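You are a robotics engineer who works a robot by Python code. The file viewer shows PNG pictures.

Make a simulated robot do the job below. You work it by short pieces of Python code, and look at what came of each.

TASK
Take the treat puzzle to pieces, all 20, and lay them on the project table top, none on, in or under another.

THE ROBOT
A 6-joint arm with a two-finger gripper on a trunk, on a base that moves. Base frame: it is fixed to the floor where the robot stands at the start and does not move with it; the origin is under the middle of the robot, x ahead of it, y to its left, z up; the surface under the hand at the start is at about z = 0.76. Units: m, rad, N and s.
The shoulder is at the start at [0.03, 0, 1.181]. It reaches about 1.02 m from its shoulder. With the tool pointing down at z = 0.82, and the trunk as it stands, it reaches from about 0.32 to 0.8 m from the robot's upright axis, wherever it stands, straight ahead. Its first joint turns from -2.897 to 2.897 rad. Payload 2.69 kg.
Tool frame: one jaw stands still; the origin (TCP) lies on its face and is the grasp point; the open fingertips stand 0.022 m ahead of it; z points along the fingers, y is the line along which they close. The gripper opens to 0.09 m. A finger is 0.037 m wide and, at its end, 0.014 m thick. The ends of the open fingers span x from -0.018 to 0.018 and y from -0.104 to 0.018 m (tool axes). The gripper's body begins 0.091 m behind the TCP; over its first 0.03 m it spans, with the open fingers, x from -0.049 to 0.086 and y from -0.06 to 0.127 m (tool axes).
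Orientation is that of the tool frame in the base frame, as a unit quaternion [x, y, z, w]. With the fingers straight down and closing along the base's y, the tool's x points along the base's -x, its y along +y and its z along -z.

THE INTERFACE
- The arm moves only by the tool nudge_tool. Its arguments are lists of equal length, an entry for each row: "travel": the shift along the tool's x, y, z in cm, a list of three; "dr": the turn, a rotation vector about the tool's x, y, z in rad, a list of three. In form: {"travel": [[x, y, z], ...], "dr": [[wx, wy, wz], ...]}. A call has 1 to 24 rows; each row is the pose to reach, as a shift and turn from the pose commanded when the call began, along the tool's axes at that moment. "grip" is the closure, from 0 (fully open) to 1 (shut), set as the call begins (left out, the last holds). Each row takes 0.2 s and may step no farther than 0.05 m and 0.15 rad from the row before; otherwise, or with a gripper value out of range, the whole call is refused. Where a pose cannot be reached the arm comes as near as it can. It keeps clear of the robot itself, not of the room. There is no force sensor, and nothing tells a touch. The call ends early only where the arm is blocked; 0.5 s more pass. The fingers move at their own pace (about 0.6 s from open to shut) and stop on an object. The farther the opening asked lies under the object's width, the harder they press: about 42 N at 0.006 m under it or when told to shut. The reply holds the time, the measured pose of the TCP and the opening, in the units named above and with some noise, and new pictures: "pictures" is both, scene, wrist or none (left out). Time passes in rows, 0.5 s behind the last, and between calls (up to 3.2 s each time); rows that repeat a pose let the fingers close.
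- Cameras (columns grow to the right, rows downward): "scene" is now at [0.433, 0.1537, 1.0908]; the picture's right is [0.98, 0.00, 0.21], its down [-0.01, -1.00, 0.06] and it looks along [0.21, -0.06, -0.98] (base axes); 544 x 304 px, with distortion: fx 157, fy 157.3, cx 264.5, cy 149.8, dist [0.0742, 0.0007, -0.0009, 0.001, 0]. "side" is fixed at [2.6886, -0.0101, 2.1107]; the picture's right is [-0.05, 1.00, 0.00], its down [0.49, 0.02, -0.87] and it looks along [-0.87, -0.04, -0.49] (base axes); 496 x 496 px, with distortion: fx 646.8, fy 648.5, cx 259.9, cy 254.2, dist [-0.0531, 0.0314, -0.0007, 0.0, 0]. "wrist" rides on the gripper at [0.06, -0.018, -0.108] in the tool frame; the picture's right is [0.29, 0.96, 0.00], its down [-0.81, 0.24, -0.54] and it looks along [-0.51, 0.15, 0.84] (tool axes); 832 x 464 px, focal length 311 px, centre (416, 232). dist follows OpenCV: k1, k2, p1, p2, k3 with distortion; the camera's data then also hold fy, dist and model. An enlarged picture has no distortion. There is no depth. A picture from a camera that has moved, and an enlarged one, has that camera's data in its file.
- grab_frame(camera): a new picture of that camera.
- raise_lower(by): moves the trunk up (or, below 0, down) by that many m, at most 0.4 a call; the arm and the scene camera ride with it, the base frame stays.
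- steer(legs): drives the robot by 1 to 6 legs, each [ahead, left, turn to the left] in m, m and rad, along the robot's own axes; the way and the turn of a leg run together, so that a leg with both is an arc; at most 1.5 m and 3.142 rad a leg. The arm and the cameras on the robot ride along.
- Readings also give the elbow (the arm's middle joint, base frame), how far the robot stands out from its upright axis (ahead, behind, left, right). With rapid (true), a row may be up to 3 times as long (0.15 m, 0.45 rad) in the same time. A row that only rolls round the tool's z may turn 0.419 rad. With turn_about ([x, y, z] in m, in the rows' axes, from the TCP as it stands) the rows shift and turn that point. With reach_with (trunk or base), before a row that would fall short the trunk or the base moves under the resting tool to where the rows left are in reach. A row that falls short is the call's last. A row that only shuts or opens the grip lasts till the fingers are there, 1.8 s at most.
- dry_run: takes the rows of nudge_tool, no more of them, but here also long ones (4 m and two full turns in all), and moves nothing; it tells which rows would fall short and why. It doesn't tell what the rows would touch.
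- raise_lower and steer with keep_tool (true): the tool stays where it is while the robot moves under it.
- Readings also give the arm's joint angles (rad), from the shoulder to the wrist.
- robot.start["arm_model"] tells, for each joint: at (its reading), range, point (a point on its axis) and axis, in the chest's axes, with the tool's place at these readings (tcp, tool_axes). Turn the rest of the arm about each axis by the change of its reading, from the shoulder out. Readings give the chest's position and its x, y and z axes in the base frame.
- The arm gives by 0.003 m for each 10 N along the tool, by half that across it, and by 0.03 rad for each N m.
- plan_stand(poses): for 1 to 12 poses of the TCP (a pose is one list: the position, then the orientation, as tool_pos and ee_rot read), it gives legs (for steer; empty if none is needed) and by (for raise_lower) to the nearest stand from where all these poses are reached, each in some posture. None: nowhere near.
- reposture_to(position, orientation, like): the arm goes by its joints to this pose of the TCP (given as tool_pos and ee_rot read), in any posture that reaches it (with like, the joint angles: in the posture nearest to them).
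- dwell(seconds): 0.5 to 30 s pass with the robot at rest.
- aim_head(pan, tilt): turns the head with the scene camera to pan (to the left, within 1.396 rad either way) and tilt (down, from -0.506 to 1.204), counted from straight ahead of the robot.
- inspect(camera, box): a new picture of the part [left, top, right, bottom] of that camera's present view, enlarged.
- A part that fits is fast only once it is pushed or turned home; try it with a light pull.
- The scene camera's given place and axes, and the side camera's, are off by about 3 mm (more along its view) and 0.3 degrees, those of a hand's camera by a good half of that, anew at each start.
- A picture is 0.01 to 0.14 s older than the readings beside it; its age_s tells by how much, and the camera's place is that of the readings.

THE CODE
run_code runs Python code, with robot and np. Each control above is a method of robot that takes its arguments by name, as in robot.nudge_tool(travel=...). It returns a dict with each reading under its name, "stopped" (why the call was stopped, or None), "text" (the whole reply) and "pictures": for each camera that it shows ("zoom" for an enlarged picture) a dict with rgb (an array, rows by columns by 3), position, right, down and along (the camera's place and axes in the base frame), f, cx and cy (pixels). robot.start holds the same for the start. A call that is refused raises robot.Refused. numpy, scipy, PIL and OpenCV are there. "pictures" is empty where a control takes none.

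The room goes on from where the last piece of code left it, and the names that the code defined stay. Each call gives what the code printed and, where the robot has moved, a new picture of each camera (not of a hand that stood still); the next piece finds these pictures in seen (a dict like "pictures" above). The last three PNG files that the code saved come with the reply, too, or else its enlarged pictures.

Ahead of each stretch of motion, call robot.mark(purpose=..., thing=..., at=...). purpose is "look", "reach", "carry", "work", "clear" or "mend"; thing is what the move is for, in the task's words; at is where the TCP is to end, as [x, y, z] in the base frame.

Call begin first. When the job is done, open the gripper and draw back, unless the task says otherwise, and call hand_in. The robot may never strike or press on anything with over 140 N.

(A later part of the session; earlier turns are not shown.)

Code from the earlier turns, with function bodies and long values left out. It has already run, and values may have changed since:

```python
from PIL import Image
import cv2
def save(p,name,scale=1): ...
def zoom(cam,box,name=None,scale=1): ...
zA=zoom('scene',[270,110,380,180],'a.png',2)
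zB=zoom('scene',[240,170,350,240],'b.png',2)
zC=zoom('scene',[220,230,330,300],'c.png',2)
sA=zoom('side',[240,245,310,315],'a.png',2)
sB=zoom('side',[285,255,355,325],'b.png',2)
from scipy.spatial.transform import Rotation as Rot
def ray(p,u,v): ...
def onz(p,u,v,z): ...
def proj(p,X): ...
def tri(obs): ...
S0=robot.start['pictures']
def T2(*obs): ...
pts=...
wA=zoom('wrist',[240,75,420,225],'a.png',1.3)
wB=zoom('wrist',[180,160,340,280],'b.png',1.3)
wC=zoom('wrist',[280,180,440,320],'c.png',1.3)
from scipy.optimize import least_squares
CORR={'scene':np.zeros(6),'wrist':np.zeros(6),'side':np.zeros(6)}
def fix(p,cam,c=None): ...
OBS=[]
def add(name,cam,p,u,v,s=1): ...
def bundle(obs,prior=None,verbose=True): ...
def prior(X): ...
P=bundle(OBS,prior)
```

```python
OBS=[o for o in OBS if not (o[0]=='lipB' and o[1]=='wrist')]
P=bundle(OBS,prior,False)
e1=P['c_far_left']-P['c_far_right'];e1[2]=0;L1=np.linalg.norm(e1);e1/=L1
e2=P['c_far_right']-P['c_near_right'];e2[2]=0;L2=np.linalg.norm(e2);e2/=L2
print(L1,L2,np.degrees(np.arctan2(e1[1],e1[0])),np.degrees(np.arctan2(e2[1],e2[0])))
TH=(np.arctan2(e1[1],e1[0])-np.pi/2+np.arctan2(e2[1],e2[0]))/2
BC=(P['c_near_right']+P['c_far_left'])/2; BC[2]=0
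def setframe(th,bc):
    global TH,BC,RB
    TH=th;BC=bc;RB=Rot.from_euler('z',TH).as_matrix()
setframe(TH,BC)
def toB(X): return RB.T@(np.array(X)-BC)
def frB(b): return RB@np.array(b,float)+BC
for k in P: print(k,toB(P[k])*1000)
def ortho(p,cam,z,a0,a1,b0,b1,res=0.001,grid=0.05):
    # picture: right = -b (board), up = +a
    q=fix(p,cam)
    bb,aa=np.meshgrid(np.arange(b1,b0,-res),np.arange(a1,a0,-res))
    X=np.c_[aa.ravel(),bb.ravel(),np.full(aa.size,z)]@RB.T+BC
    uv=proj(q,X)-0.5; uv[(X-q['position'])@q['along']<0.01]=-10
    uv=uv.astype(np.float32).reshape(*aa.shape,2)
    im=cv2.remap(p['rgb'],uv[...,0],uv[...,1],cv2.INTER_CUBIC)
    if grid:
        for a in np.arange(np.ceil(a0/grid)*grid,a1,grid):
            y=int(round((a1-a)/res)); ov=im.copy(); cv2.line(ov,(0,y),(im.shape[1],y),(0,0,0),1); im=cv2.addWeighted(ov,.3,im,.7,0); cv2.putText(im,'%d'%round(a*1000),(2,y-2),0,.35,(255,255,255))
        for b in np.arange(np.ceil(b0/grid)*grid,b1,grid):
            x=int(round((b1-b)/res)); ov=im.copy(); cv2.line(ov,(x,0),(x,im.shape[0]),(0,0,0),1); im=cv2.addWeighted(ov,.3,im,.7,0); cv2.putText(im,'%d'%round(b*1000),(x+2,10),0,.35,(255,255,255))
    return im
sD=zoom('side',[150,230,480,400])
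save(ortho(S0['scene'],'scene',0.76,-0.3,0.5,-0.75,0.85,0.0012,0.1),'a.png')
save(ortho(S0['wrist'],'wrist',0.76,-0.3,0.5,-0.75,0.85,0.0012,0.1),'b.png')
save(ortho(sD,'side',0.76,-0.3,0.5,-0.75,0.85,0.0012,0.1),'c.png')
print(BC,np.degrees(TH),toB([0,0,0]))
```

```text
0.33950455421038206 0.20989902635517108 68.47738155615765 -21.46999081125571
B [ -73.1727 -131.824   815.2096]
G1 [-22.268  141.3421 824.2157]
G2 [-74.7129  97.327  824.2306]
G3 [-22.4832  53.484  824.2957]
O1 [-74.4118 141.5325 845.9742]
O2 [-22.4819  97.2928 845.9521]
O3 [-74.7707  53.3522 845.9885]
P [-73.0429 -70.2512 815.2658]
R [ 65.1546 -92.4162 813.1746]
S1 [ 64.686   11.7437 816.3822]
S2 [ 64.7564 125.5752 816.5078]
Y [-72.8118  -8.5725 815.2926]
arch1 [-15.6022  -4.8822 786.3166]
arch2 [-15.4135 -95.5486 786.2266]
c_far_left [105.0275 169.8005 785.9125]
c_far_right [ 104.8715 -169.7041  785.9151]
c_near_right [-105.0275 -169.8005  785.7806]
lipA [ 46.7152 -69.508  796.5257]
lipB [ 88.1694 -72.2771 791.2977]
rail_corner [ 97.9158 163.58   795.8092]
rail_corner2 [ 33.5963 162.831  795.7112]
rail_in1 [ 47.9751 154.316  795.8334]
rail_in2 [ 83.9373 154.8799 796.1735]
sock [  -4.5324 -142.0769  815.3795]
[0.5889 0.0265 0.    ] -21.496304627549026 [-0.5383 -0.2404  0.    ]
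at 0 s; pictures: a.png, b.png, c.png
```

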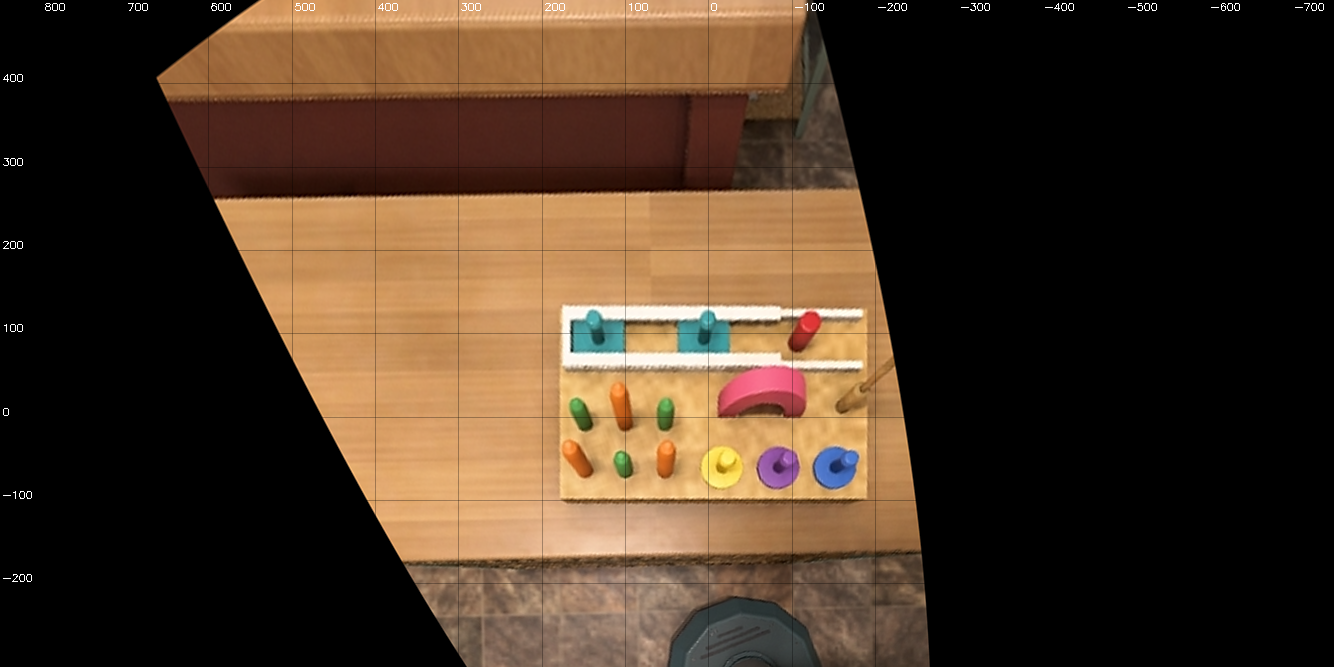

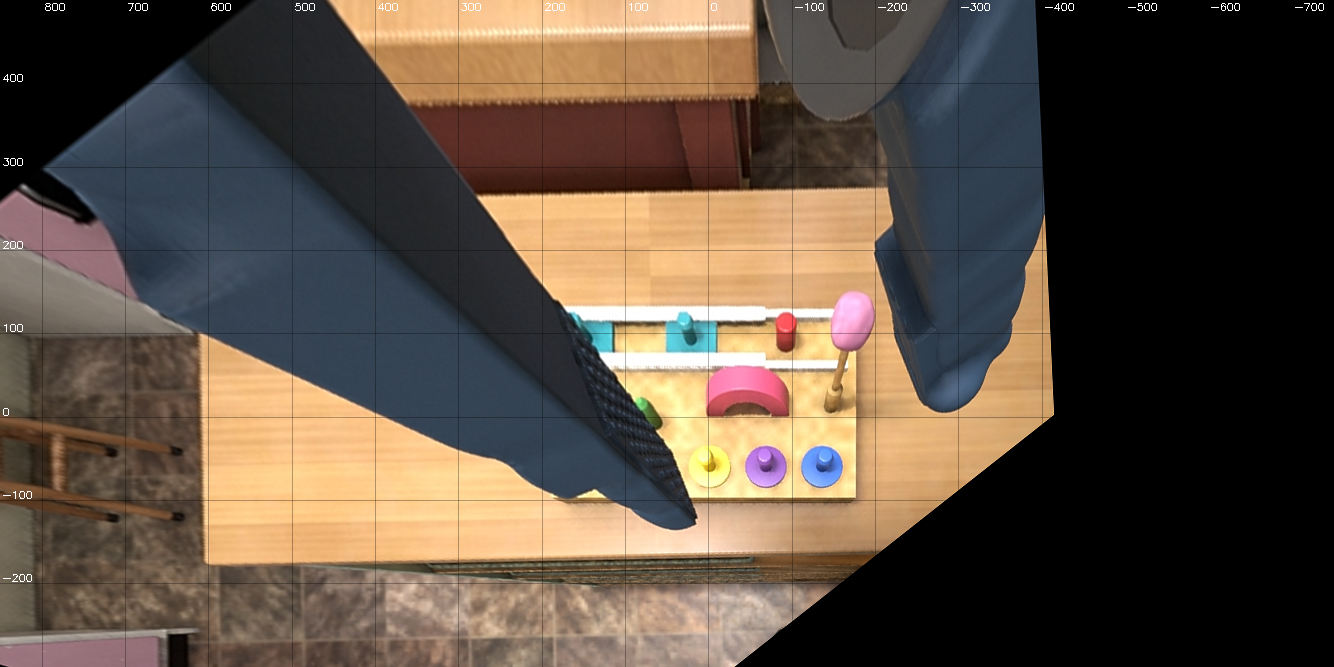

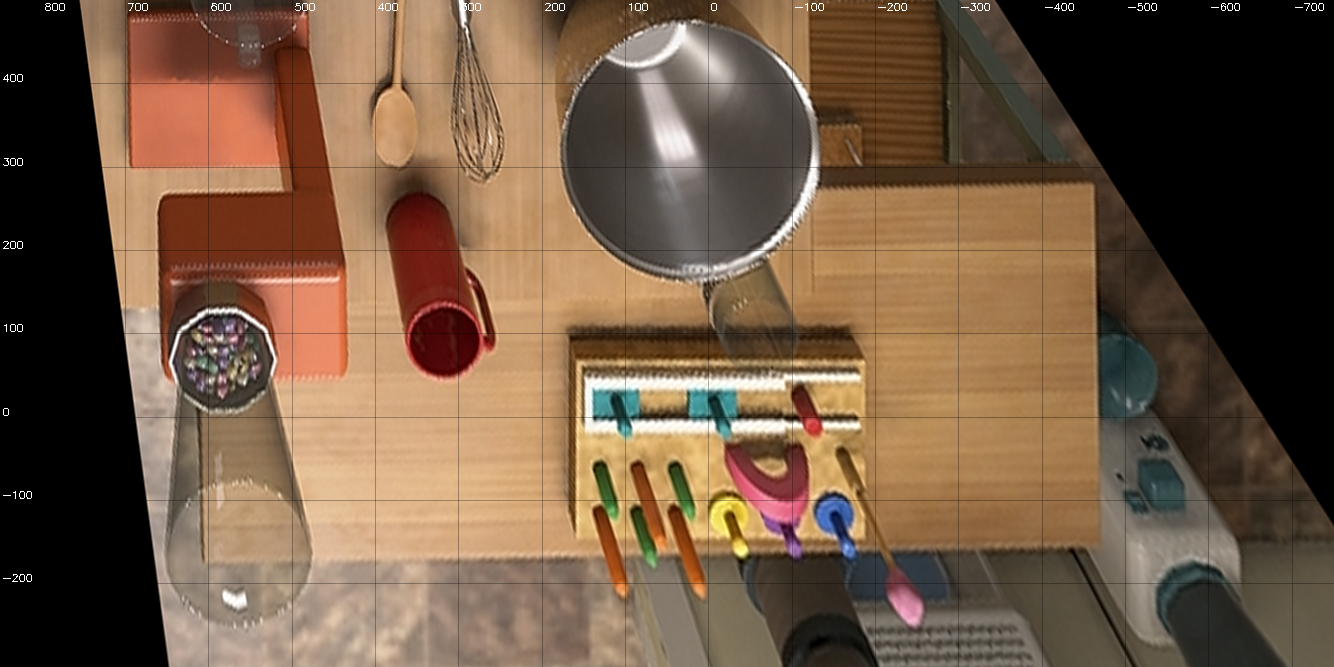

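```python
r0=robot.start
def pose(r): return np.array(r['tool_pos']),Rot.from_quat(r['ee_rot'])
p0,R0=pose(r0)
def totool(X,r): 
    p,R=pose(r); return R.inv().apply(np.array(X)-p)
wF=zoom('wrist',[330,150,590,400],'a.png',1.5)
wM=zoom('wrist',[0,70,300,464],'b.png',1.5)
sF=zoom('side',[272,182,322,226],'c.png',2)
X,e=tri([(fix(wB,'wrist'),313/1.3,288/1.3),(fix(sA,'side'),337/2,190/2)]);print('pompom',X,toB(X),e)
d=np.linalg.norm(X-wB['position']); print('size',237/1.3/wB['f']*d, 202/1.3/wB['f']*d)
ds=(P['sock']-sA['position'])@sA['along']; mm=ds/sA['f']/2*1000; print('mm per px side',mm, 'pompom',120*mm,'stick',28*mm,'socket',57*mm,'red',82*mm,'knob',50*mm,62*mm,'lid',162*mm,'peg',67*mm)
print(totool(S0['scene']['position'],r0),totool(S0['wrist']['position'],r0))
```

```text
pompom [ 0.5321 -0.1035  0.8901] [-0.0052 -0.1418  0.8901] [0.0002 0.0002]
size 0.04884758876915614 0.04163380983700228
mm per px side 0.2746672203815666 pompom 32.960066445787994 stick 7.690682170683865 socket 15.656031561749296 red 22.52271207128846 knob 13.73336101907833 17.02936766365713 lid 44.49608970181379 peg 18.40270376556496
[-0.0186  0.1095 -0.0731] [ 0.0606 -0.0178 -0.1071]
at 0 s; pictures: a.png, b.png, c.png
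```

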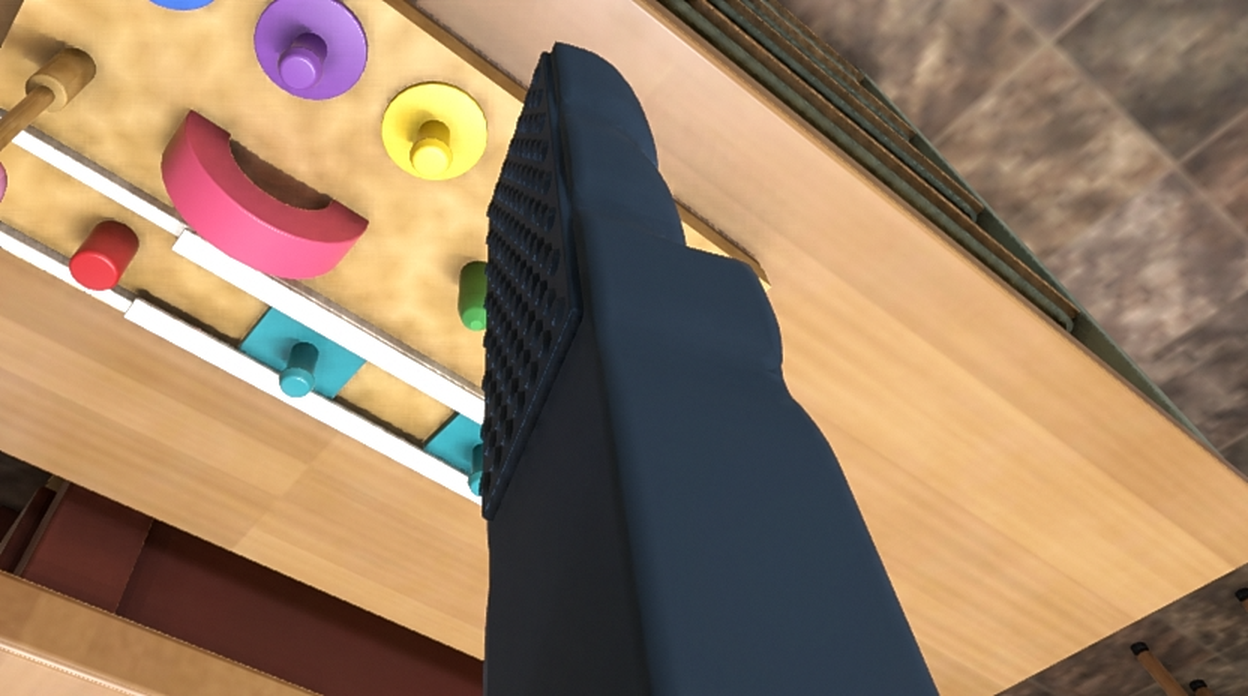

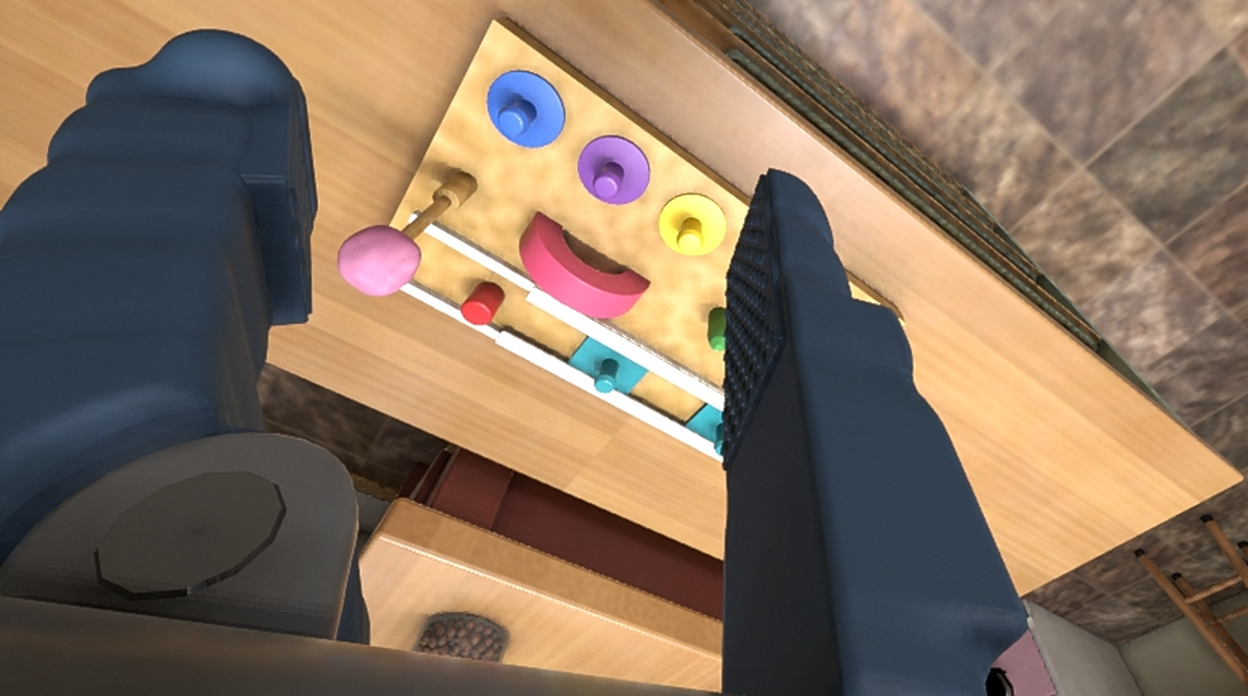

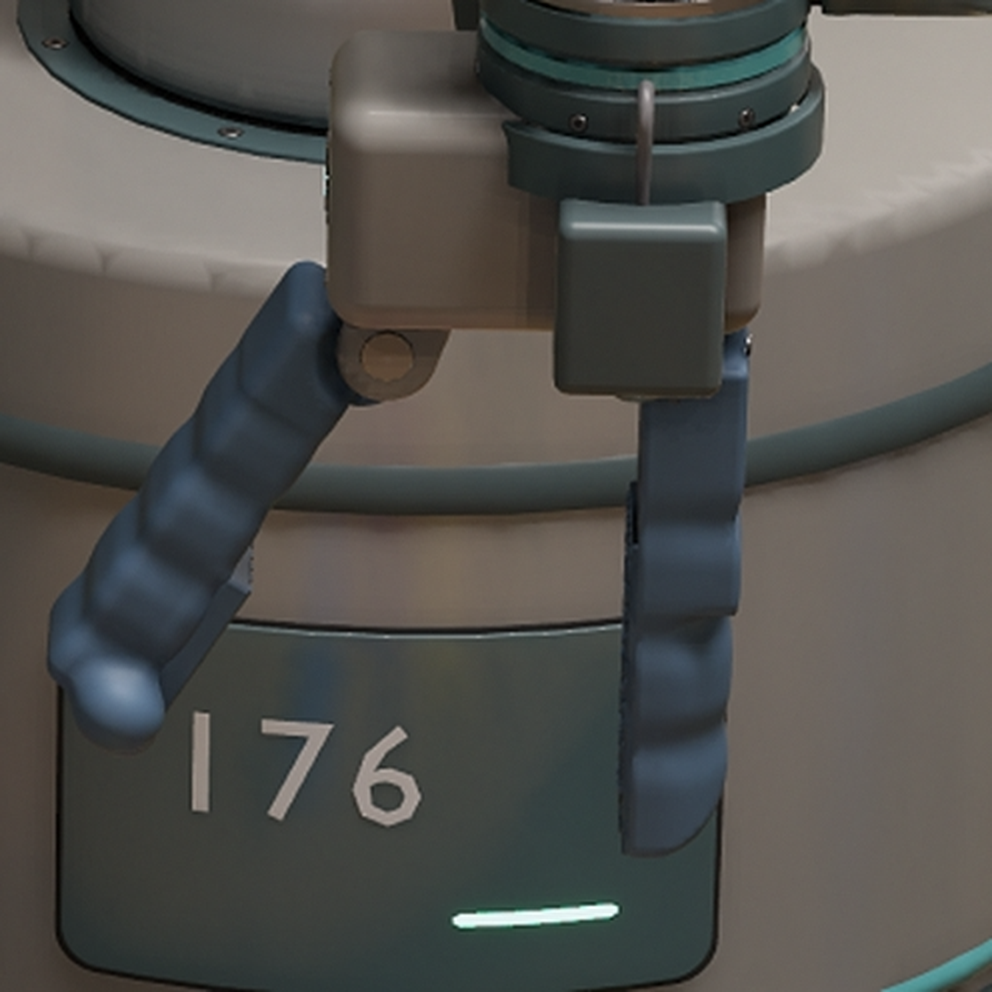

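```python
def toolray(p,cam,u,v,r):
    o,d=ray(fix(p,cam),u,v); pp,R=pose(r); return R.inv().apply(o-pp),R.inv().apply(d)
def onplane(p,cam,u,v,r,ax,val):
    o,d=toolray(p,cam,u,v,r); return o+d*(val-o[ax])/d[ax]
for uv in [(548,52),(541,58),(490,212),(486,518),(578,315),(568,215),(555,130)]:
    print(uv,onplane(wF,'wrist',uv[0]/1.5,uv[1]/1.5,r0,1,0)*1000)
print('side')
for nm,uv,x in [('fixed tip',(625,852),-0.010),('fixed pad top',(625,545),-0.018),('fixed pad top back',(628,483),0.018),('pivot',(386,356),-0.018),('mv pad top',(250,590),-0.018),('mv pad top back',(252,548),.018),('mv pad tip',(165,708),-0.018),('mv tip',(120,748),-0.018),('mv back',(50,650),-0.0)]:
    print(nm,onplane(sF,'side',uv[0]/2,uv[1]/2,r0,0,x)*1000)
print('wrist')
for nm,uv,x in [('pivot',(200,530),0.018),('pad top',(293,178),0.018),('pad top far',(311,320),-0.018),('pad tip',(297,82),0.018),('pad tip far',(317,205),-0.018),('mv tip',(215,30),0.018)]:
    print(nm,onplane(wM,'wrist',uv[0]/1.5,uv[1]/1.5,r0,0,x)*1000)
```

```text
(548, 52) [22.4607  0.      3.9841]
(541, 58) [19.8909  0.      8.0839]
(490, 212) [-5.6208  0.      6.3043]
(486, 518) [ -4.2081   0.     -52.6317]
(578, 315) [ 22.2419   0.     -53.2735]
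(568, 215) [ 22.614    0.     -38.5409]
(555, 130) [ 21.8589   0.     -18.8715]
side
fixed tip [-10.       2.4849  22.5999]
fixed pad top [-18.       0.21   -47.4714]
fixed pad top back [ 18.       1.2417 -44.0705]
pivot [-18.     -46.8084 -86.3872]
mv pad top [-18.     -72.0437 -36.3088]
mv pad top back [ 18.     -72.0959 -28.4763]
mv pad tip [-18.     -88.1691 -10.5869]
mv tip [-18.     -96.8354  -1.734 ]
mv back [  -0.     -111.1651  -14.0089]
wrist
pivot [ 18.     -43.6702 -85.2298]
pad top [ 18.     -67.8195 -37.4711]
pad top far [-18.     -76.0992 -26.0781]
pad tip [ 18.     -87.3482  -5.428 ]
pad tip far [-18.     -97.6172  11.5182]
mv tip [  18.     -110.6769    8.301 ]
at 0 s; pictures: none, as the robot has not moved
```

```python
from scipy.spatial.transform import Slerp
RD=Rot.from_quat([0,1,0,0])
def ori(yaw=0,tilt=0):
    # yaw: deg about z, counted from the board's axes; tilt: deg about tool y (+: fingers point away from the robot)
    return Rot.from_euler('z',TH+np.radians(yaw))*RD*Rot.from_euler('y',-np.radians(tilt))
print(ori(0,30).apply([0,0,1]))
CMD=[p0.copy(),R0]; LAST=r0
def plan(wps,start=None,acc=0.45,wmax=0.68):
    # wps: list of (pos, rot or None, speed on the way to it, blend radius)
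    st=start or CMD
    Pn=[np.array(st[0],float)]+[np.array(w[0],float) for w in wps]
    V=[w[2] for w in wps]; Bl=[0]+[w[3] if len(w)>3 else 0 for w in wps]; Bl[-1]=0
    n=len(wps); L=[max(np.linalg.norm(Pn[i+1]-Pn[i]),1e-6) for i in range(n)]
    for i in range(1,n): Bl[i]=min(Bl[i],L[i-1]*(0.5 if Bl[i-1]>0 else 0.98) if Bl[i-1]==0 else L[i-1]-Bl[i-1],L[i]*(0.5 if Bl[i+1]>0 else 0.98))
    cum=np.r_[0,np.cumsum(L)]
    S=np.linspace(0,cum[-1],600); X=[];VV=[]
    for s in S:
        i=min(np.searchsorted(cum,s,'right')-1,n-1); x=Pn[i]+(Pn[i+1]-Pn[i])*(s-cum[i])/L[i]
        for k in (i,i+1):
            if 0<k<n and Bl[k]>0 and abs(s-cum[k])<Bl[k]:
                t=(s-cum[k]+Bl[k])/(2*Bl[k]); A=Pn[k]+(Pn[k-1]-Pn[k])*Bl[k]/L[k-1]; C=Pn[k]+(Pn[k+1]-Pn[k])*Bl[k]/L[k]
                x=(1-t)**2*A+2*t*(1-t)*Pn[k]+t*t*C
        X.append(x);VV.append(V[i])
    X=np.array(X);VV=np.array(VV,float)
    keys=[(0,st[1])]+[(cum[i+1],w[1]) for i,w in enumerate(wps) if w[1] is not None]
    if keys[-1][0]<cum[-1]-1e-9: keys.append((cum[-1],keys[-1][1]))
    ks=np.array([k[0] for k in keys]); sl=Slerp(np.arange(len(ks)),Rot.concatenate([k[1] for k in keys]))
    def rot_at(s):
        u=np.clip(np.interp(s,ks,np.arange(len(ks))),0,len(ks)-1); i=np.minimum(np.floor(u),len(ks)-2); t=u-i
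        return sl(np.clip(i+0.6*t+0.4*(3*t*t-2*t**3),0,len(ks)-1))
    Rr=rot_at(S); ds=np.maximum(np.linalg.norm(np.diff(X,axis=0),axis=1),1e-9); da=(Rr[:-1].inv()*Rr[1:]).magnitude()
    dq=np.maximum(ds,da*0.1)
    v=np.minimum(VV[1:]*dq/ds,wmax*dq/np.maximum(da,1e-9)); v=np.r_[0.01,v]; v[-1]=0.01
    for i in range(1,len(v)): v[i]=min(v[i],np.sqrt(v[i-1]**2+2*acc*dq[i-1]))
    for i in range(len(v)-2,-1,-1): v[i]=min(v[i],np.sqrt(v[i+1]**2+2*acc*dq[i]))
    t=np.r_[0,np.cumsum(dq/((v[1:]+v[:-1])/2))]; N=max(1,int(np.ceil(t[-1]/0.2)))
    tt=np.linspace(0,t[-1],N+1)[1:]; ss=np.interp(tt,t,S)
    Xo=np.c_[[np.interp(ss,S,X[:,j]) for j in range(3)]].T; Ro=rot_at(ss)
    return [(Xo[i],Ro[i]) for i in range(N)]
def rows(ps,start=None):
    p,R=start or CMD
    return dict(travel=[(R.inv().apply(x-p)*100).tolist() for x,_ in ps],dr=[(R.inv()*Q).as_rotvec().tolist() for _,Q in ps])
def run(ps,width=None,pictures=None,quiet=False):
    global LAST
    for i in range(0,len(ps),24):
        ch=ps[i:i+24]; kw=rows(ch)
        if width is not None and i==0: kw['grip']=float(np.clip(1-width/0.09,0,1))
        if pictures and i+24>=len(ps): kw['pictures']=pictures
        r=robot.nudge_tool(**kw); LAST=r
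        CMD[0],CMD[1]=ch[-1][0].copy(),ch[-1][1]
        p,R=pose(r); err=(p-CMD[0])*1000; ea=np.degrees((CMD[1].inv()*R).as_rotvec())
        if not quiet: print('t',r['time_s'],'rows',len(ch),'B',np.round(toB(p)*1000,1),'err(tool) mm',np.round(CMD[1].inv().apply(err),1),'deg',np.round(ea,2),'w',r['grip_width'],r['stopped'] or '')
        if r['stopped']:
            print(r['text']); CMD[0],CMD[1]=p,R; raise RuntimeError('stopped')
    return r
def dry(ps): 
    r=robot.dry_run(**rows(ps)); return r['text']
def Bm(a,b,z): return frB([a/1000,b/1000,z/1000])
for yaw in (0,90,-90,45,-45,135,-135):
    print(yaw,dry([(Bm(-73,0,900),ori(yaw))]))
print(dry([(Bm(-73,0,900),ori(0)),(Bm(-100,330,830),ori(0))]))
print(dry([(Bm(-73,0,900),ori(0)),(Bm(190,-240,800),ori(0))]))
print(dry([(Bm(-73,0,900),ori(0)),(Bm(-110,-300,790),ori(0))]))
```

```text
[ 0.4652 -0.1832 -0.866 ]
0 every row is in reach
90 every row is in reach
-90 every row is in reach
45 every row is in reach
-45 every row is in reach
135 every row is in reach
-135 every row is in reach
every row is in reach
every row is in reach
every row is in reach
at 0 s; pictures: scene, wrist, side
```

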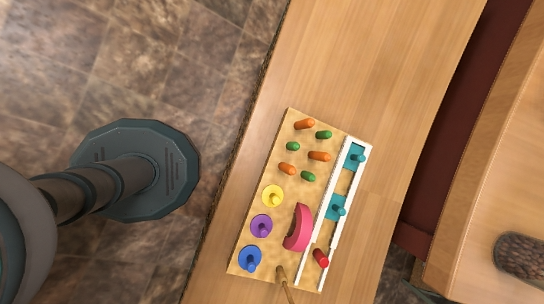

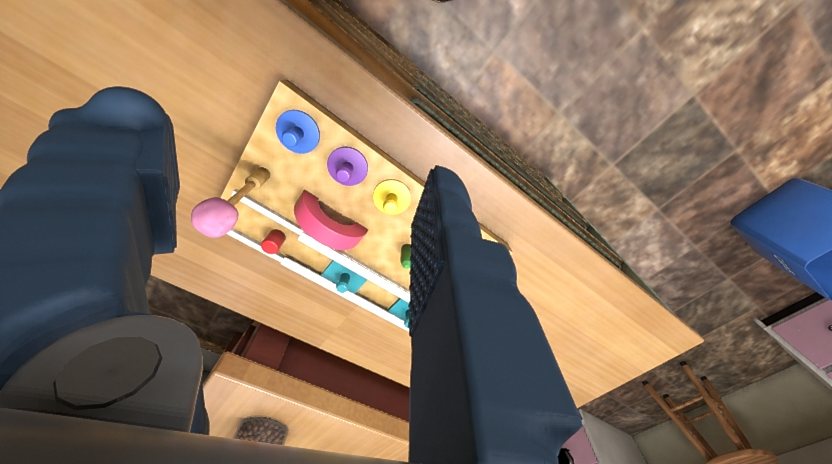

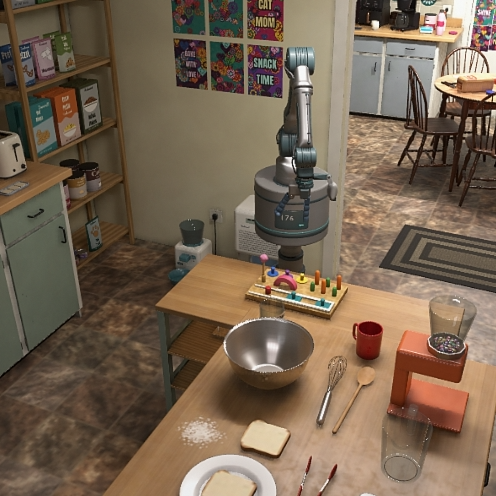

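```python
YK=toB(P['Y'])*1000
tg=Bm(YK[0],YK[1]+10.0,815)
robot.mark(purpose='reach',thing='treat puzzle: yellow lid',at=tg.tolist())
hov=tg+[0,0,0.04]
ps=plan([(tg+[0,0,0.10],ori(0),0.2,0.05),(hov,ori(0),0.12)])
r1=run(ps,width=0.03,pictures='both')
print(r1['text'])
s1=zoom('side',[268,235,328,295],'a.png',2)
w1=zoom('wrist',[300,100,520,300],'b.png',1.3)
```

```text
t 2.8 rows 8 B [-73.5  -0.3 856.2] err(tool) mm [ 0.7 -1.7 -1.2] deg [-0.13 -0.09 -0.07] w 0.0298 
time_s: 2.8
tool_pos: [0.5204, 0.0532, 0.8562]
ee_rot: [0.186, 0.983, 0.001, 0.001]
grip_width: 0.0298
joint angles: [-0.106, 0.808, 0.0, 1.974, 0.003, 0.353, 0.478]
elbow: [0.3482, 0.0342, 1.4321]
joints allow a turn about the tool's z of: [2.443, -3.491]
trunk travel left (down, up): [-0.25, 0.29]
robot x, y, heading: [-0.0006, 0.0016, -0.002]
stands out: [0.625, 0.27, 0.27, 0.27]
chest position: [0.0038, 0.0007, 1.1796]
chest axes: [[1.0, 0.0, -0.0033], [0.0, 1.0, -0.0003], [0.0033, 0.0003, 1.0]]
head pan, tilt: [-0.216, 0.061]
at 3 s; pictures: scene, wrist, side, a.png, b.png
```

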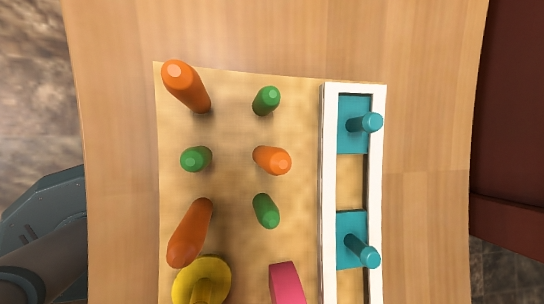

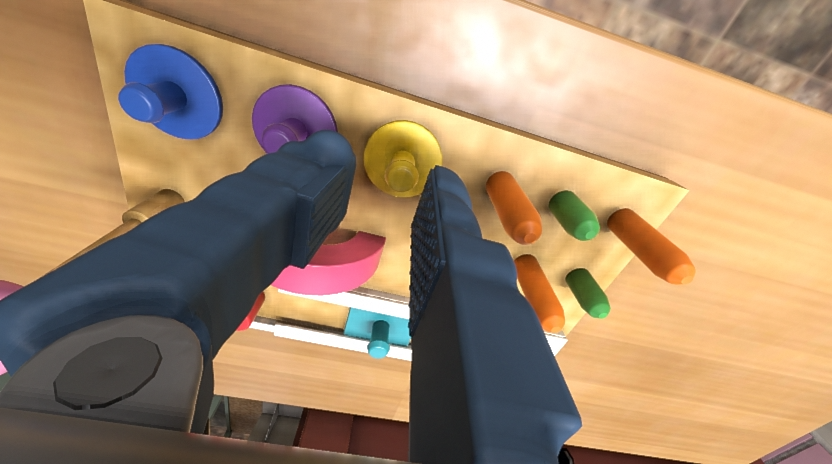

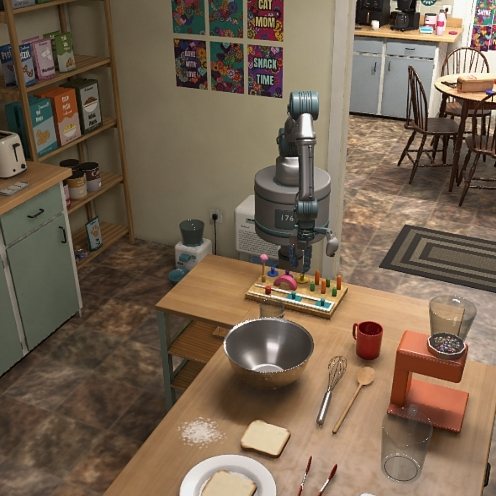

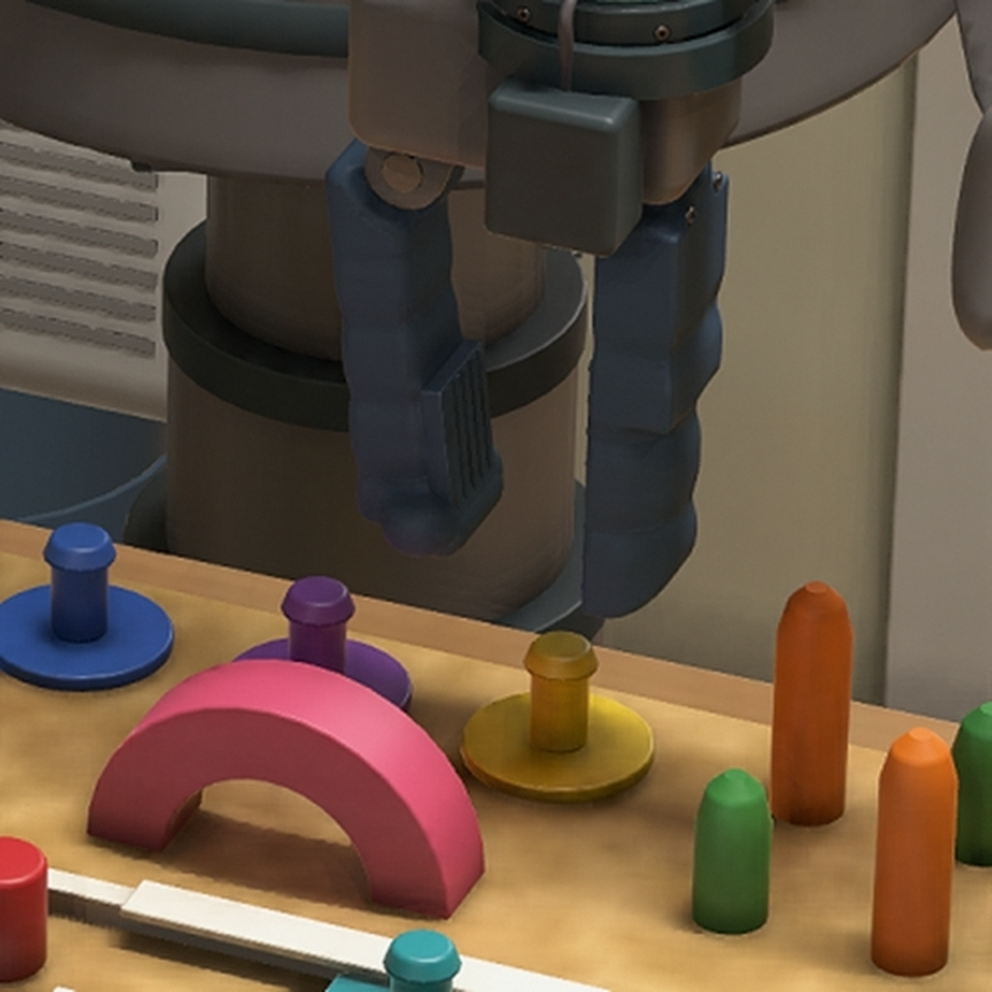

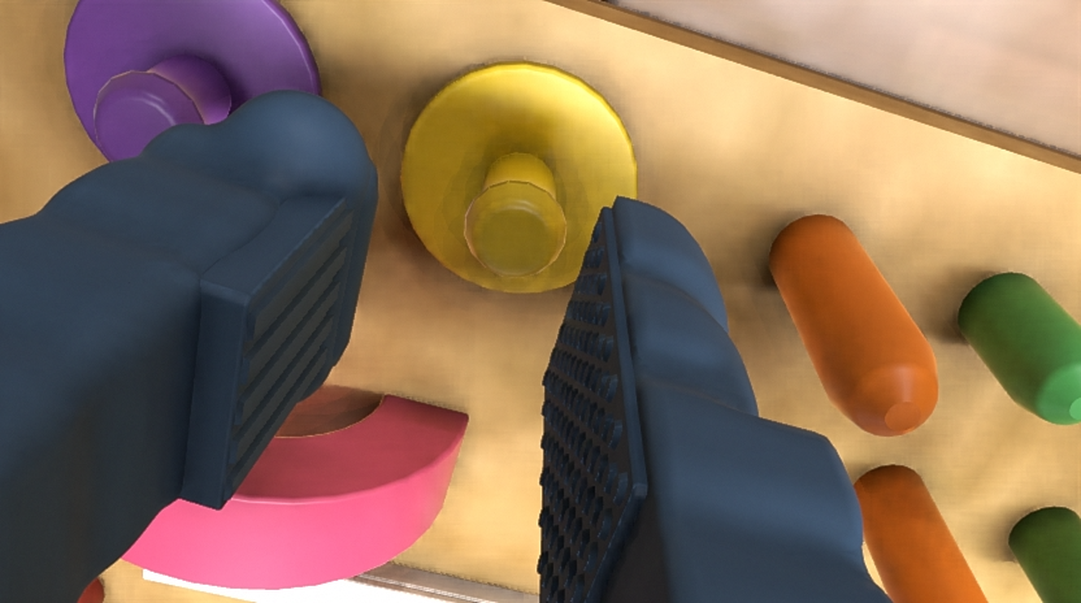

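```python
g=robot.grab_frame(camera='wrist'); print(g.keys()); print(g['text'])
z1=zoom('scene',[140,50,400,280],'a.png',2)
w1b=zoom('wrist',[470,160,710,350],'b.png',1.3)
w1c=zoom('wrist',[70,0,350,170],'c.png',1.3)
for k in ['O1','O2','O3','G1','G2','G3','S1','S2']: print(k,proj(fix(z1,'scene'),P[k])*2,proj(fix(w1b,'wrist'),P[k])*1.3)
for k in ['B','P','Y']: print(k,proj(fix(w1c,'wrist'),P[k])*1.3,proj(fix(w1,'wrist'),P[k])*1.3)
```

```text
dict_keys(['stopped', 'text', 'taken', 'pictures'])
taken
O1 [287.2287  51.4469] [846.0703 373.6937]
O2 [581.3278 305.7037] [427.877  531.6439]
O3 [299.2271 561.0509] [345.3325 236.2352]
G1 [553.5943 112.4046] [579.1213 490.176 ]
G2 [323.6733 299.4243] [539.4796 230.0415]
G3 [551.8512 467.2901] [180.4397 395.5307]
S1 [809.7542 552.824 ] [-133.3693  600.6463]
S2 [822.7102 191.8547] [305.0011 685.0003]
B [281.5984 356.6295] [-282.7812    1.5146]
P [777.3947 498.0955] [138.6398 121.759 ]
Y [1214.3965  623.3862] [510.0862 228.2546]
at 3 s; pictures: a.png, b.png, c.png
```

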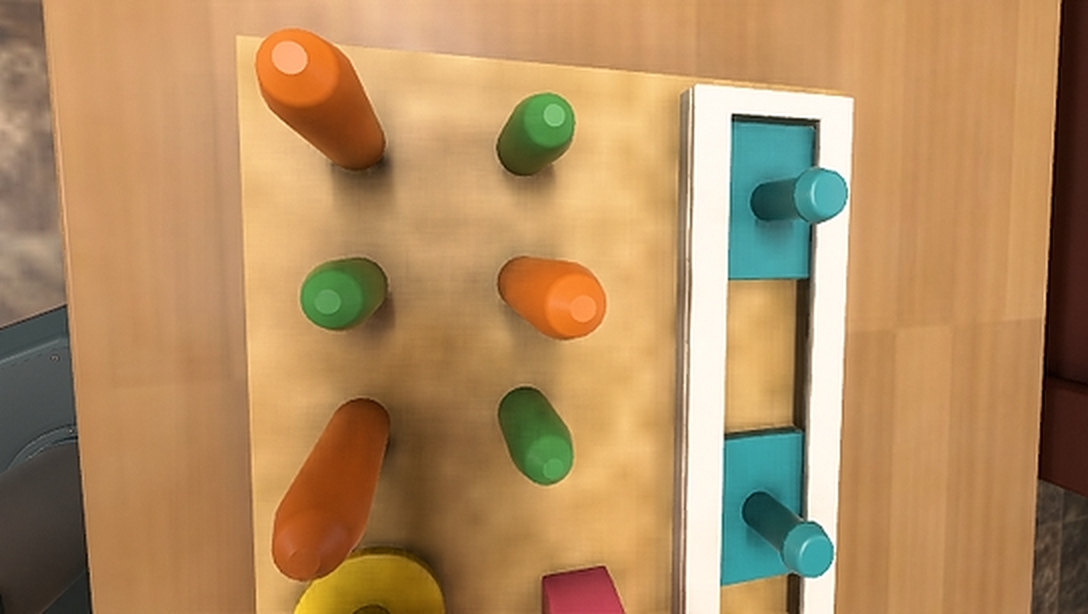

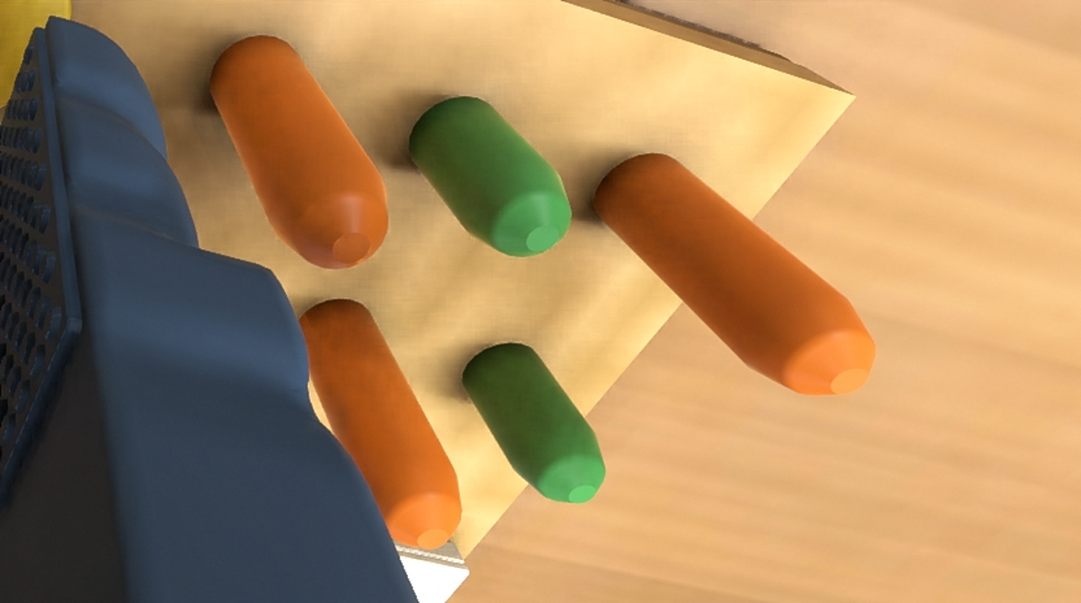

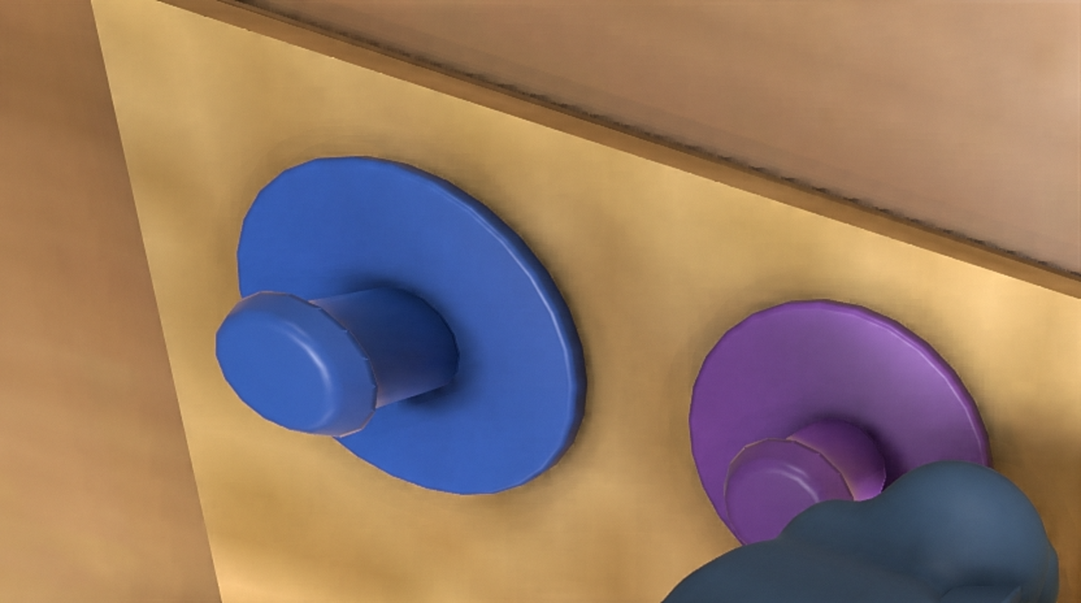

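```python
for k,u,v in [('O1',289,58),('O2',582,308),('O3',302,558),('G1',553,116),('G2',327,302),('G3',552,468),('S1',810,553),('S2',824,194),('rail_corner',854,97),('rail_corner2',694,85),('rail_in1',732,114),('rail_in2',821,120),('c_near_left',236,36)]: add(k,'scene',z1,u,v,2)
for k,u,v in [('O1',849,381),('O2',432,539),('O3',351,246),('G1',582,494),('G2',542,238),('c_near_left',854,96),('rail_corner',469,571)]: add(k,'wrist',w1b,u,v,1.3)
add('c_near_left','side',sB,889,449,2)
add('B','wrist',w1c,274,366,1.3); add('Y','wrist',w1,515,236,1.3); add('arch1','wrist',w1,468,415,1.3)
P=bundle(OBS,prior)
for k in P: print(k,toB(P[k])*1000)
print(totool(w1['position'],r1),totool(z1['position'],r1))
for nm,(uw,vw),(us,vs) in [('pad top -x',(222,503),(440,388)),('pad top +x',(249,294),(482,347)),('pad tip +x',(347,199),(497,455)),('pad tip -x',(336,360),(452,510)),('fixed tip +x',(612,207),(585,590))]:
    X,e=tri([(fix(w1,'wrist'),uw/1.3,vw/1.3),(fix(s1,'side'),us/2,vs/2)]); print(nm,totool(X,r1)*1000,e*1000)
```

```text
scene [0.2042 0.0804 0.0853] [ 3.3201 -0.1014  1.0682]
wrist [-0.2269 -0.0779  0.0437] [-1.7502 -1.5446 -2.7863]
side [0.1094 0.0279 0.2478] [ 0.476  -0.1666  1.8758]
B [ 0.4722 -0.0703  0.8176] [('sc', 0.7), ('si', 0.4), ('wr', 0.9), ('wr', 1.6)]
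G1 [0.6198 0.1651 0.826 ] [('sc', 0.8), ('si', 0.8), ('sc', 0.7), ('wr', 0.3)]
G2 [0.5553 0.1434 0.8259] [('sc', 0.9), ('si', 0.6), ('sc', 0.6), ('wr', 0.2)]
G3 [0.5876 0.0834 0.826 ] [('sc', 0.3), ('si', 0.7), ('wr', 1.3), ('sc', 0.9)]
O1 [0.5716 0.1844 0.8477] [('sc', 0.7), ('si', 0.4), ('sc', 1.0), ('wr', 0.1)]
O2 [0.6037 0.1244 0.8478] [('sc', 0.2), ('si', 0.3), ('sc', 0.0), ('wr', 0.5)]
O3 [0.5391 0.1029 0.8476] [('sc', 1.1), ('si', 0.9), ('sc', 1.7), ('wr', 0.2)]
P [ 0.495  -0.0131  0.8175] [('sc', 0.8), ('si', 0.6), ('wr', 1.1)]
R [ 0.6153 -0.0844  0.8155] [('sc', 0.8), ('si', 0.5), ('wr', 1.1)]
S1 [0.6535 0.0127 0.8182] [('sc', 1.4), ('si', 1.5), ('wr', 2.1), ('sc', 0.4)]
S2 [0.6952 0.1184 0.8184] [('sc', 0.9), ('si', 0.9), ('sc', 0.6)]
Y [0.5179 0.0444 0.8175] [('sc', 0.6), ('si', 0.8), ('wr', 2.8), ('wr', 0.6)]
arch1 [0.5724 0.0266 0.7886] [('sc', 1.6), ('si', 1.4), ('wr', 0.8), ('wr', 0.7)]
arch2 [ 0.5392 -0.0577  0.7887] [('wr', 1.6), ('sc', 1.6)]
c_far_left [0.7483 0.1447 0.7881] [('sc', 0.3), ('si', 1.5)]
c_far_right [ 0.6238 -0.1709  0.7884] [('sc', 0.2), ('si', 0.7)]
c_near_left [0.5533 0.2215 0.7872] [('sc', 0.9), ('wr', 0.7), ('si', 1.0)]
c_near_right [ 0.4287 -0.0936  0.7884] [('sc', 0.8), ('si', 1.1), ('wr', 0.7)]
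lipA [ 0.6066 -0.0564  0.7987] [('wr', 1.0), ('sc', 0.7)]
lipB [ 0.6441 -0.0741  0.7936] [('sc', 0.4), ('si', 1.4)]
rail_corner [0.7394 0.1417 0.798 ] [('sc', 0.8), ('si', 1.2), ('sc', 1.5), ('wr', 205.5)]
rail_corner2 [0.6798 0.1645 0.7975] [('sc', 0.3), ('si', 0.8), ('sc', 0.1)]
rail_in1 [0.69   0.1513 0.7977] [('sc', 0.4), ('si', 0.8), ('sc', 0.2)]
rail_in2 [0.7236 0.1384 0.798 ] [('sc', 0.8), ('si', 0.3), ('sc', 1.0)]
sock [ 0.5322 -0.1048  0.8178] [('sc', 0.4), ('si', 0.7), ('wr', 0.3)]
B [ -73.118  -132.8245  817.5755]
G1 [-22.0774 140.3128 826.0017]
G2 [-74.0942  96.4284 825.9321]
G3 [-22.0721  52.5256 826.0045]
O1 [-73.9867 140.5545 847.6846]
O2 [-22.0967  96.4864 847.7977]
O3 [-74.3276  52.8109 847.5624]
P [-72.9146 -71.2454 817.4597]
R [ 65.1238 -93.4938 815.4654]
S1 [ 65.0918  10.8182 818.1892]
S2 [ 65.1872 124.4317 818.4116]
Y [-72.6403  -9.377  817.5044]
arch1 [-15.3936  -5.9293 788.6093]
arch2 [-15.4484 -96.5132 788.6565]
c_far_left [104.9755 168.4173 788.1384]
c_far_right [ 104.7738 -170.8887  788.4006]
c_near_left [-104.6082  168.3916  787.1986]
c_near_right [-105.046  -170.4341  788.378 ]
lipA [ 46.8263 -70.6249 798.7047]
lipB [ 88.1964 -73.4133 793.5991]
rail_corner [ 97.7918 162.3452 797.9875]
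rail_corner2 [ 33.9276 161.7311 797.5412]
rail_in1 [ 48.3293 153.1896 797.6923]
rail_in2 [ 84.258  153.5148 797.9836]
sock [  -4.6976 -142.9899  817.7942]
[ 0.059  -0.0173 -0.1085] [-0.0197  0.1094 -0.0735]
pad top -x [-11.4005 -36.7693 -30.3037] [0.4364 0.4364]
pad top +x [ 14.0724 -36.7359 -28.5133] [0.1248 0.1248]
pad tip +x [ 14.2466 -32.5109  -0.2402] [0.3103 0.3103]
pad tip -x [-10.8983 -32.051    1.9785] [1.5547 1.5547]
fixed tip +x [10.7816 -1.9497 27.7042] [5.5274 5.5274]
at 3 s; pictures: none, as the robot has not moved
```

```python
OBS=[(('rail_corner2',)+o[1:] if (o[0]=='rail_corner' and o[1]=='wrist') else o) for o in OBS]
for i in range(3):
    g=robot.grab_frame(camera='wrist')['pictures']['wrist']; print(g['position'],g['right'],g['along'])
print(r1['pictures']['wrist']['position'],w1['position'],seen['wrist']['position'])
def camR(p):
    U,_,Vt=np.linalg.svd(np.c_[p['right'],p['down'],p['along']]); return Rot.from_matrix(U@Vt)
for rr,pw,psn in [(r0,S0['wrist'],S0['scene']),(r1,r1['pictures']['wrist'],r1['pictures']['scene'])]:
    print('rel',camR(pw).inv().apply(psn['position']-pw['position']),(camR(pw).inv()*camR(psn)).as_rotvec(), (pose(rr)[1].inv()*camR(pw)).as_matrix().T.ravel(), totool(pw['position'],rr))
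P=bundle(OBS,prior)
```

```text
[0.4589 0.0585 0.9646] [0.0803 0.9968 0.0015] [ 0.5354 -0.0418 -0.8436]
[0.4589 0.0585 0.9646] [0.0803 0.9968 0.0015] [ 0.5354 -0.0418 -0.8436]
[0.4589 0.0585 0.9646] [0.0803 0.9968 0.0015] [ 0.5354 -0.0418 -0.8436]
[0.4589 0.0585 0.9646] [0.4589 0.0585 0.9646] [0.4589 0.0585 0.9646]
rel [0.0989 0.0767 0.0892] [ 0.1499 -0.4302  1.8094] [ 0.2894  0.9572 -0.     -0.8072  0.2441 -0.5374 -0.5144  0.1556  0.8433] [ 0.0606 -0.0178 -0.1071]
rel [0.0985 0.0759 0.0895] [ 0.1492 -0.428   1.8103] [ 0.2895  0.9572  0.0003 -0.8086  0.2447 -0.5351 -0.5123  0.1547  0.8448] [ 0.059  -0.0173 -0.1085]
scene [0.2104 0.1073 0.108 ] [ 3.2388 -0.3467  1.0861]
wrist [-0.2117 -0.0865  0.0048] [-1.4641 -1.5333 -2.6651]
side [0.1091 0.0337 0.2679] [ 0.3946 -0.0767  0.8665]
B [ 0.4723 -0.0701  0.8174] [('sc', 0.9), ('si', 0.4), ('wr', 0.8), ('wr', 1.9)]
G1 [0.6199 0.1654 0.8258] [('sc', 1.1), ('si', 0.9), ('sc', 0.7), ('wr', 0.6)]
G2 [0.5554 0.1436 0.8258] [('sc', 0.7), ('si', 0.5), ('sc', 0.5), ('wr', 0.1)]
G3 [0.5877 0.0837 0.8258] [('sc', 0.1), ('si', 0.6), ('wr', 0.9), ('sc', 0.8)]
O1 [0.5717 0.1847 0.8475] [('sc', 0.8), ('si', 0.3), ('sc', 0.9), ('wr', 0.3)]
O2 [0.6038 0.1246 0.8476] [('sc', 0.2), ('si', 0.3), ('sc', 0.1), ('wr', 0.5)]
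O3 [0.5392 0.1031 0.8474] [('sc', 1.1), ('si', 0.8), ('sc', 1.6), ('wr', 0.2)]
P [ 0.495  -0.0129  0.8173] [('sc', 0.8), ('si', 0.6), ('wr', 1.1)]
R [ 0.6153 -0.0842  0.8154] [('sc', 0.9), ('si', 0.5), ('wr', 1.2)]
S1 [0.6535 0.0128 0.8181] [('sc', 1.4), ('si', 1.3), ('wr', 1.5), ('sc', 0.3)]
S2 [0.6954 0.1186 0.8183] [('sc', 0.9), ('si', 0.8), ('sc', 0.6)]
Y [0.518  0.0446 0.8173] [('sc', 0.6), ('si', 0.8), ('wr', 2.9), ('wr', 0.7)]
arch1 [0.5725 0.0268 0.7884] [('sc', 1.7), ('si', 1.4), ('wr', 0.5), ('wr', 0.8)]
arch2 [ 0.5392 -0.0575  0.7885] [('wr', 1.6), ('sc', 1.6)]
c_far_left [0.7487 0.1449 0.788 ] [('sc', 0.3), ('si', 1.4)]
c_far_right [ 0.6238 -0.1708  0.7882] [('sc', 0.2), ('si', 0.6)]
c_near_left [0.5533 0.2219 0.7869] [('sc', 0.8), ('wr', 0.6), ('si', 0.8)]
c_near_right [ 0.4288 -0.0935  0.7882] [('sc', 0.9), ('si', 1.0), ('wr', 0.6)]
lipA [ 0.6066 -0.0561  0.7987] [('wr', 1.1), ('sc', 0.8)]
lipB [ 0.6442 -0.074   0.7935] [('sc', 0.4), ('si', 1.4)]
rail_corner [0.7402 0.1417 0.7976] [('sc', 0.7), ('si', 0.8), ('sc', 0.6)]
rail_corner2 [0.6799 0.1648 0.7975] [('sc', 0.1), ('si', 1.0), ('sc', 0.1), ('wr', 0.5)]
rail_in1 [0.6903 0.1515 0.7975] [('sc', 0.3), ('si', 0.8), ('sc', 0.1)]
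rail_in2 [0.7239 0.1386 0.7978] [('sc', 0.8), ('si', 0.3), ('sc', 1.0)]
sock [ 0.5322 -0.1047  0.8177] [('sc', 0.4), ('si', 0.7), ('wr', 0.2)]
at 3 s; pictures: none, as the robot has not moved
```

```python
MW_p=np.array([0.0600,-0.0177,-0.1079]); MW_R=Rot.concatenate([pose(r0)[1].inv()*camR(S0['wrist']),pose(r1)[1].inv()*camR(w1)]).mean()
def toolpose(pw):
    R=camR(pw)*MW_R.inv(); return np.array(pw['position'])-R.apply(MW_p),R
def draw(p,cam,polys,scale=2,name='a.png',col=(0,255,0)):
    q=fix(p,cam); im=np.array(Image.fromarray(p['rgb']).resize((int(p['rgb'].shape[1]*scale),int(p['rgb'].shape[0]*scale)),Image.LANCZOS))
    for pl in polys:
        uv=np.atleast_2d(proj(q,pl))*scale-0.5
        if len(uv)==1: cv2.circle(im,tuple(np.round(uv[0]).astype(int).tolist()),2,col,-1)
        else: cv2.polylines(im,[np.round(uv*16).astype(np.int32)],False,col,1,cv2.LINE_AA,4)
    save(im,name)
def circ(c,r,n=48):
    t=np.linspace(0,2*np.pi,n); return np.array(c)+np.c_[r*np.cos(t),r*np.sin(t),0*t]
pt,Rt=toolpose(w1); print(toB(pt)*1000,toB(CMD[0])*1000,np.degrees((CMD[1].inv()*Rt).as_rotvec()))
face=[pt+Rt.apply([[-.015,0,-.045],[-.015,0,0],[-.008,0,.022],[.008,0,.022],[.015,0,0],[.015,0,-.045],[-.015,0,-.045]]),[pt]]
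Y=P['Y']
cs=[circ(Y,.006),circ(Y-[0,0,.006],.0085),circ(Y-[0,0,.0255],.0225),circ(Y-[0,0,.029],.0225)]
draw(s1,'side',face+cs,2,'a.png'); draw(w1,'wrist',face+cs,1.3,'b.png')
```

```text
[-72.6924   0.1075 856.7538] [-72.8118   1.4275 855.    ] [-0.1037 -0.0205 -0.068 ]
at 3 s; pictures: a.png, b.png
```

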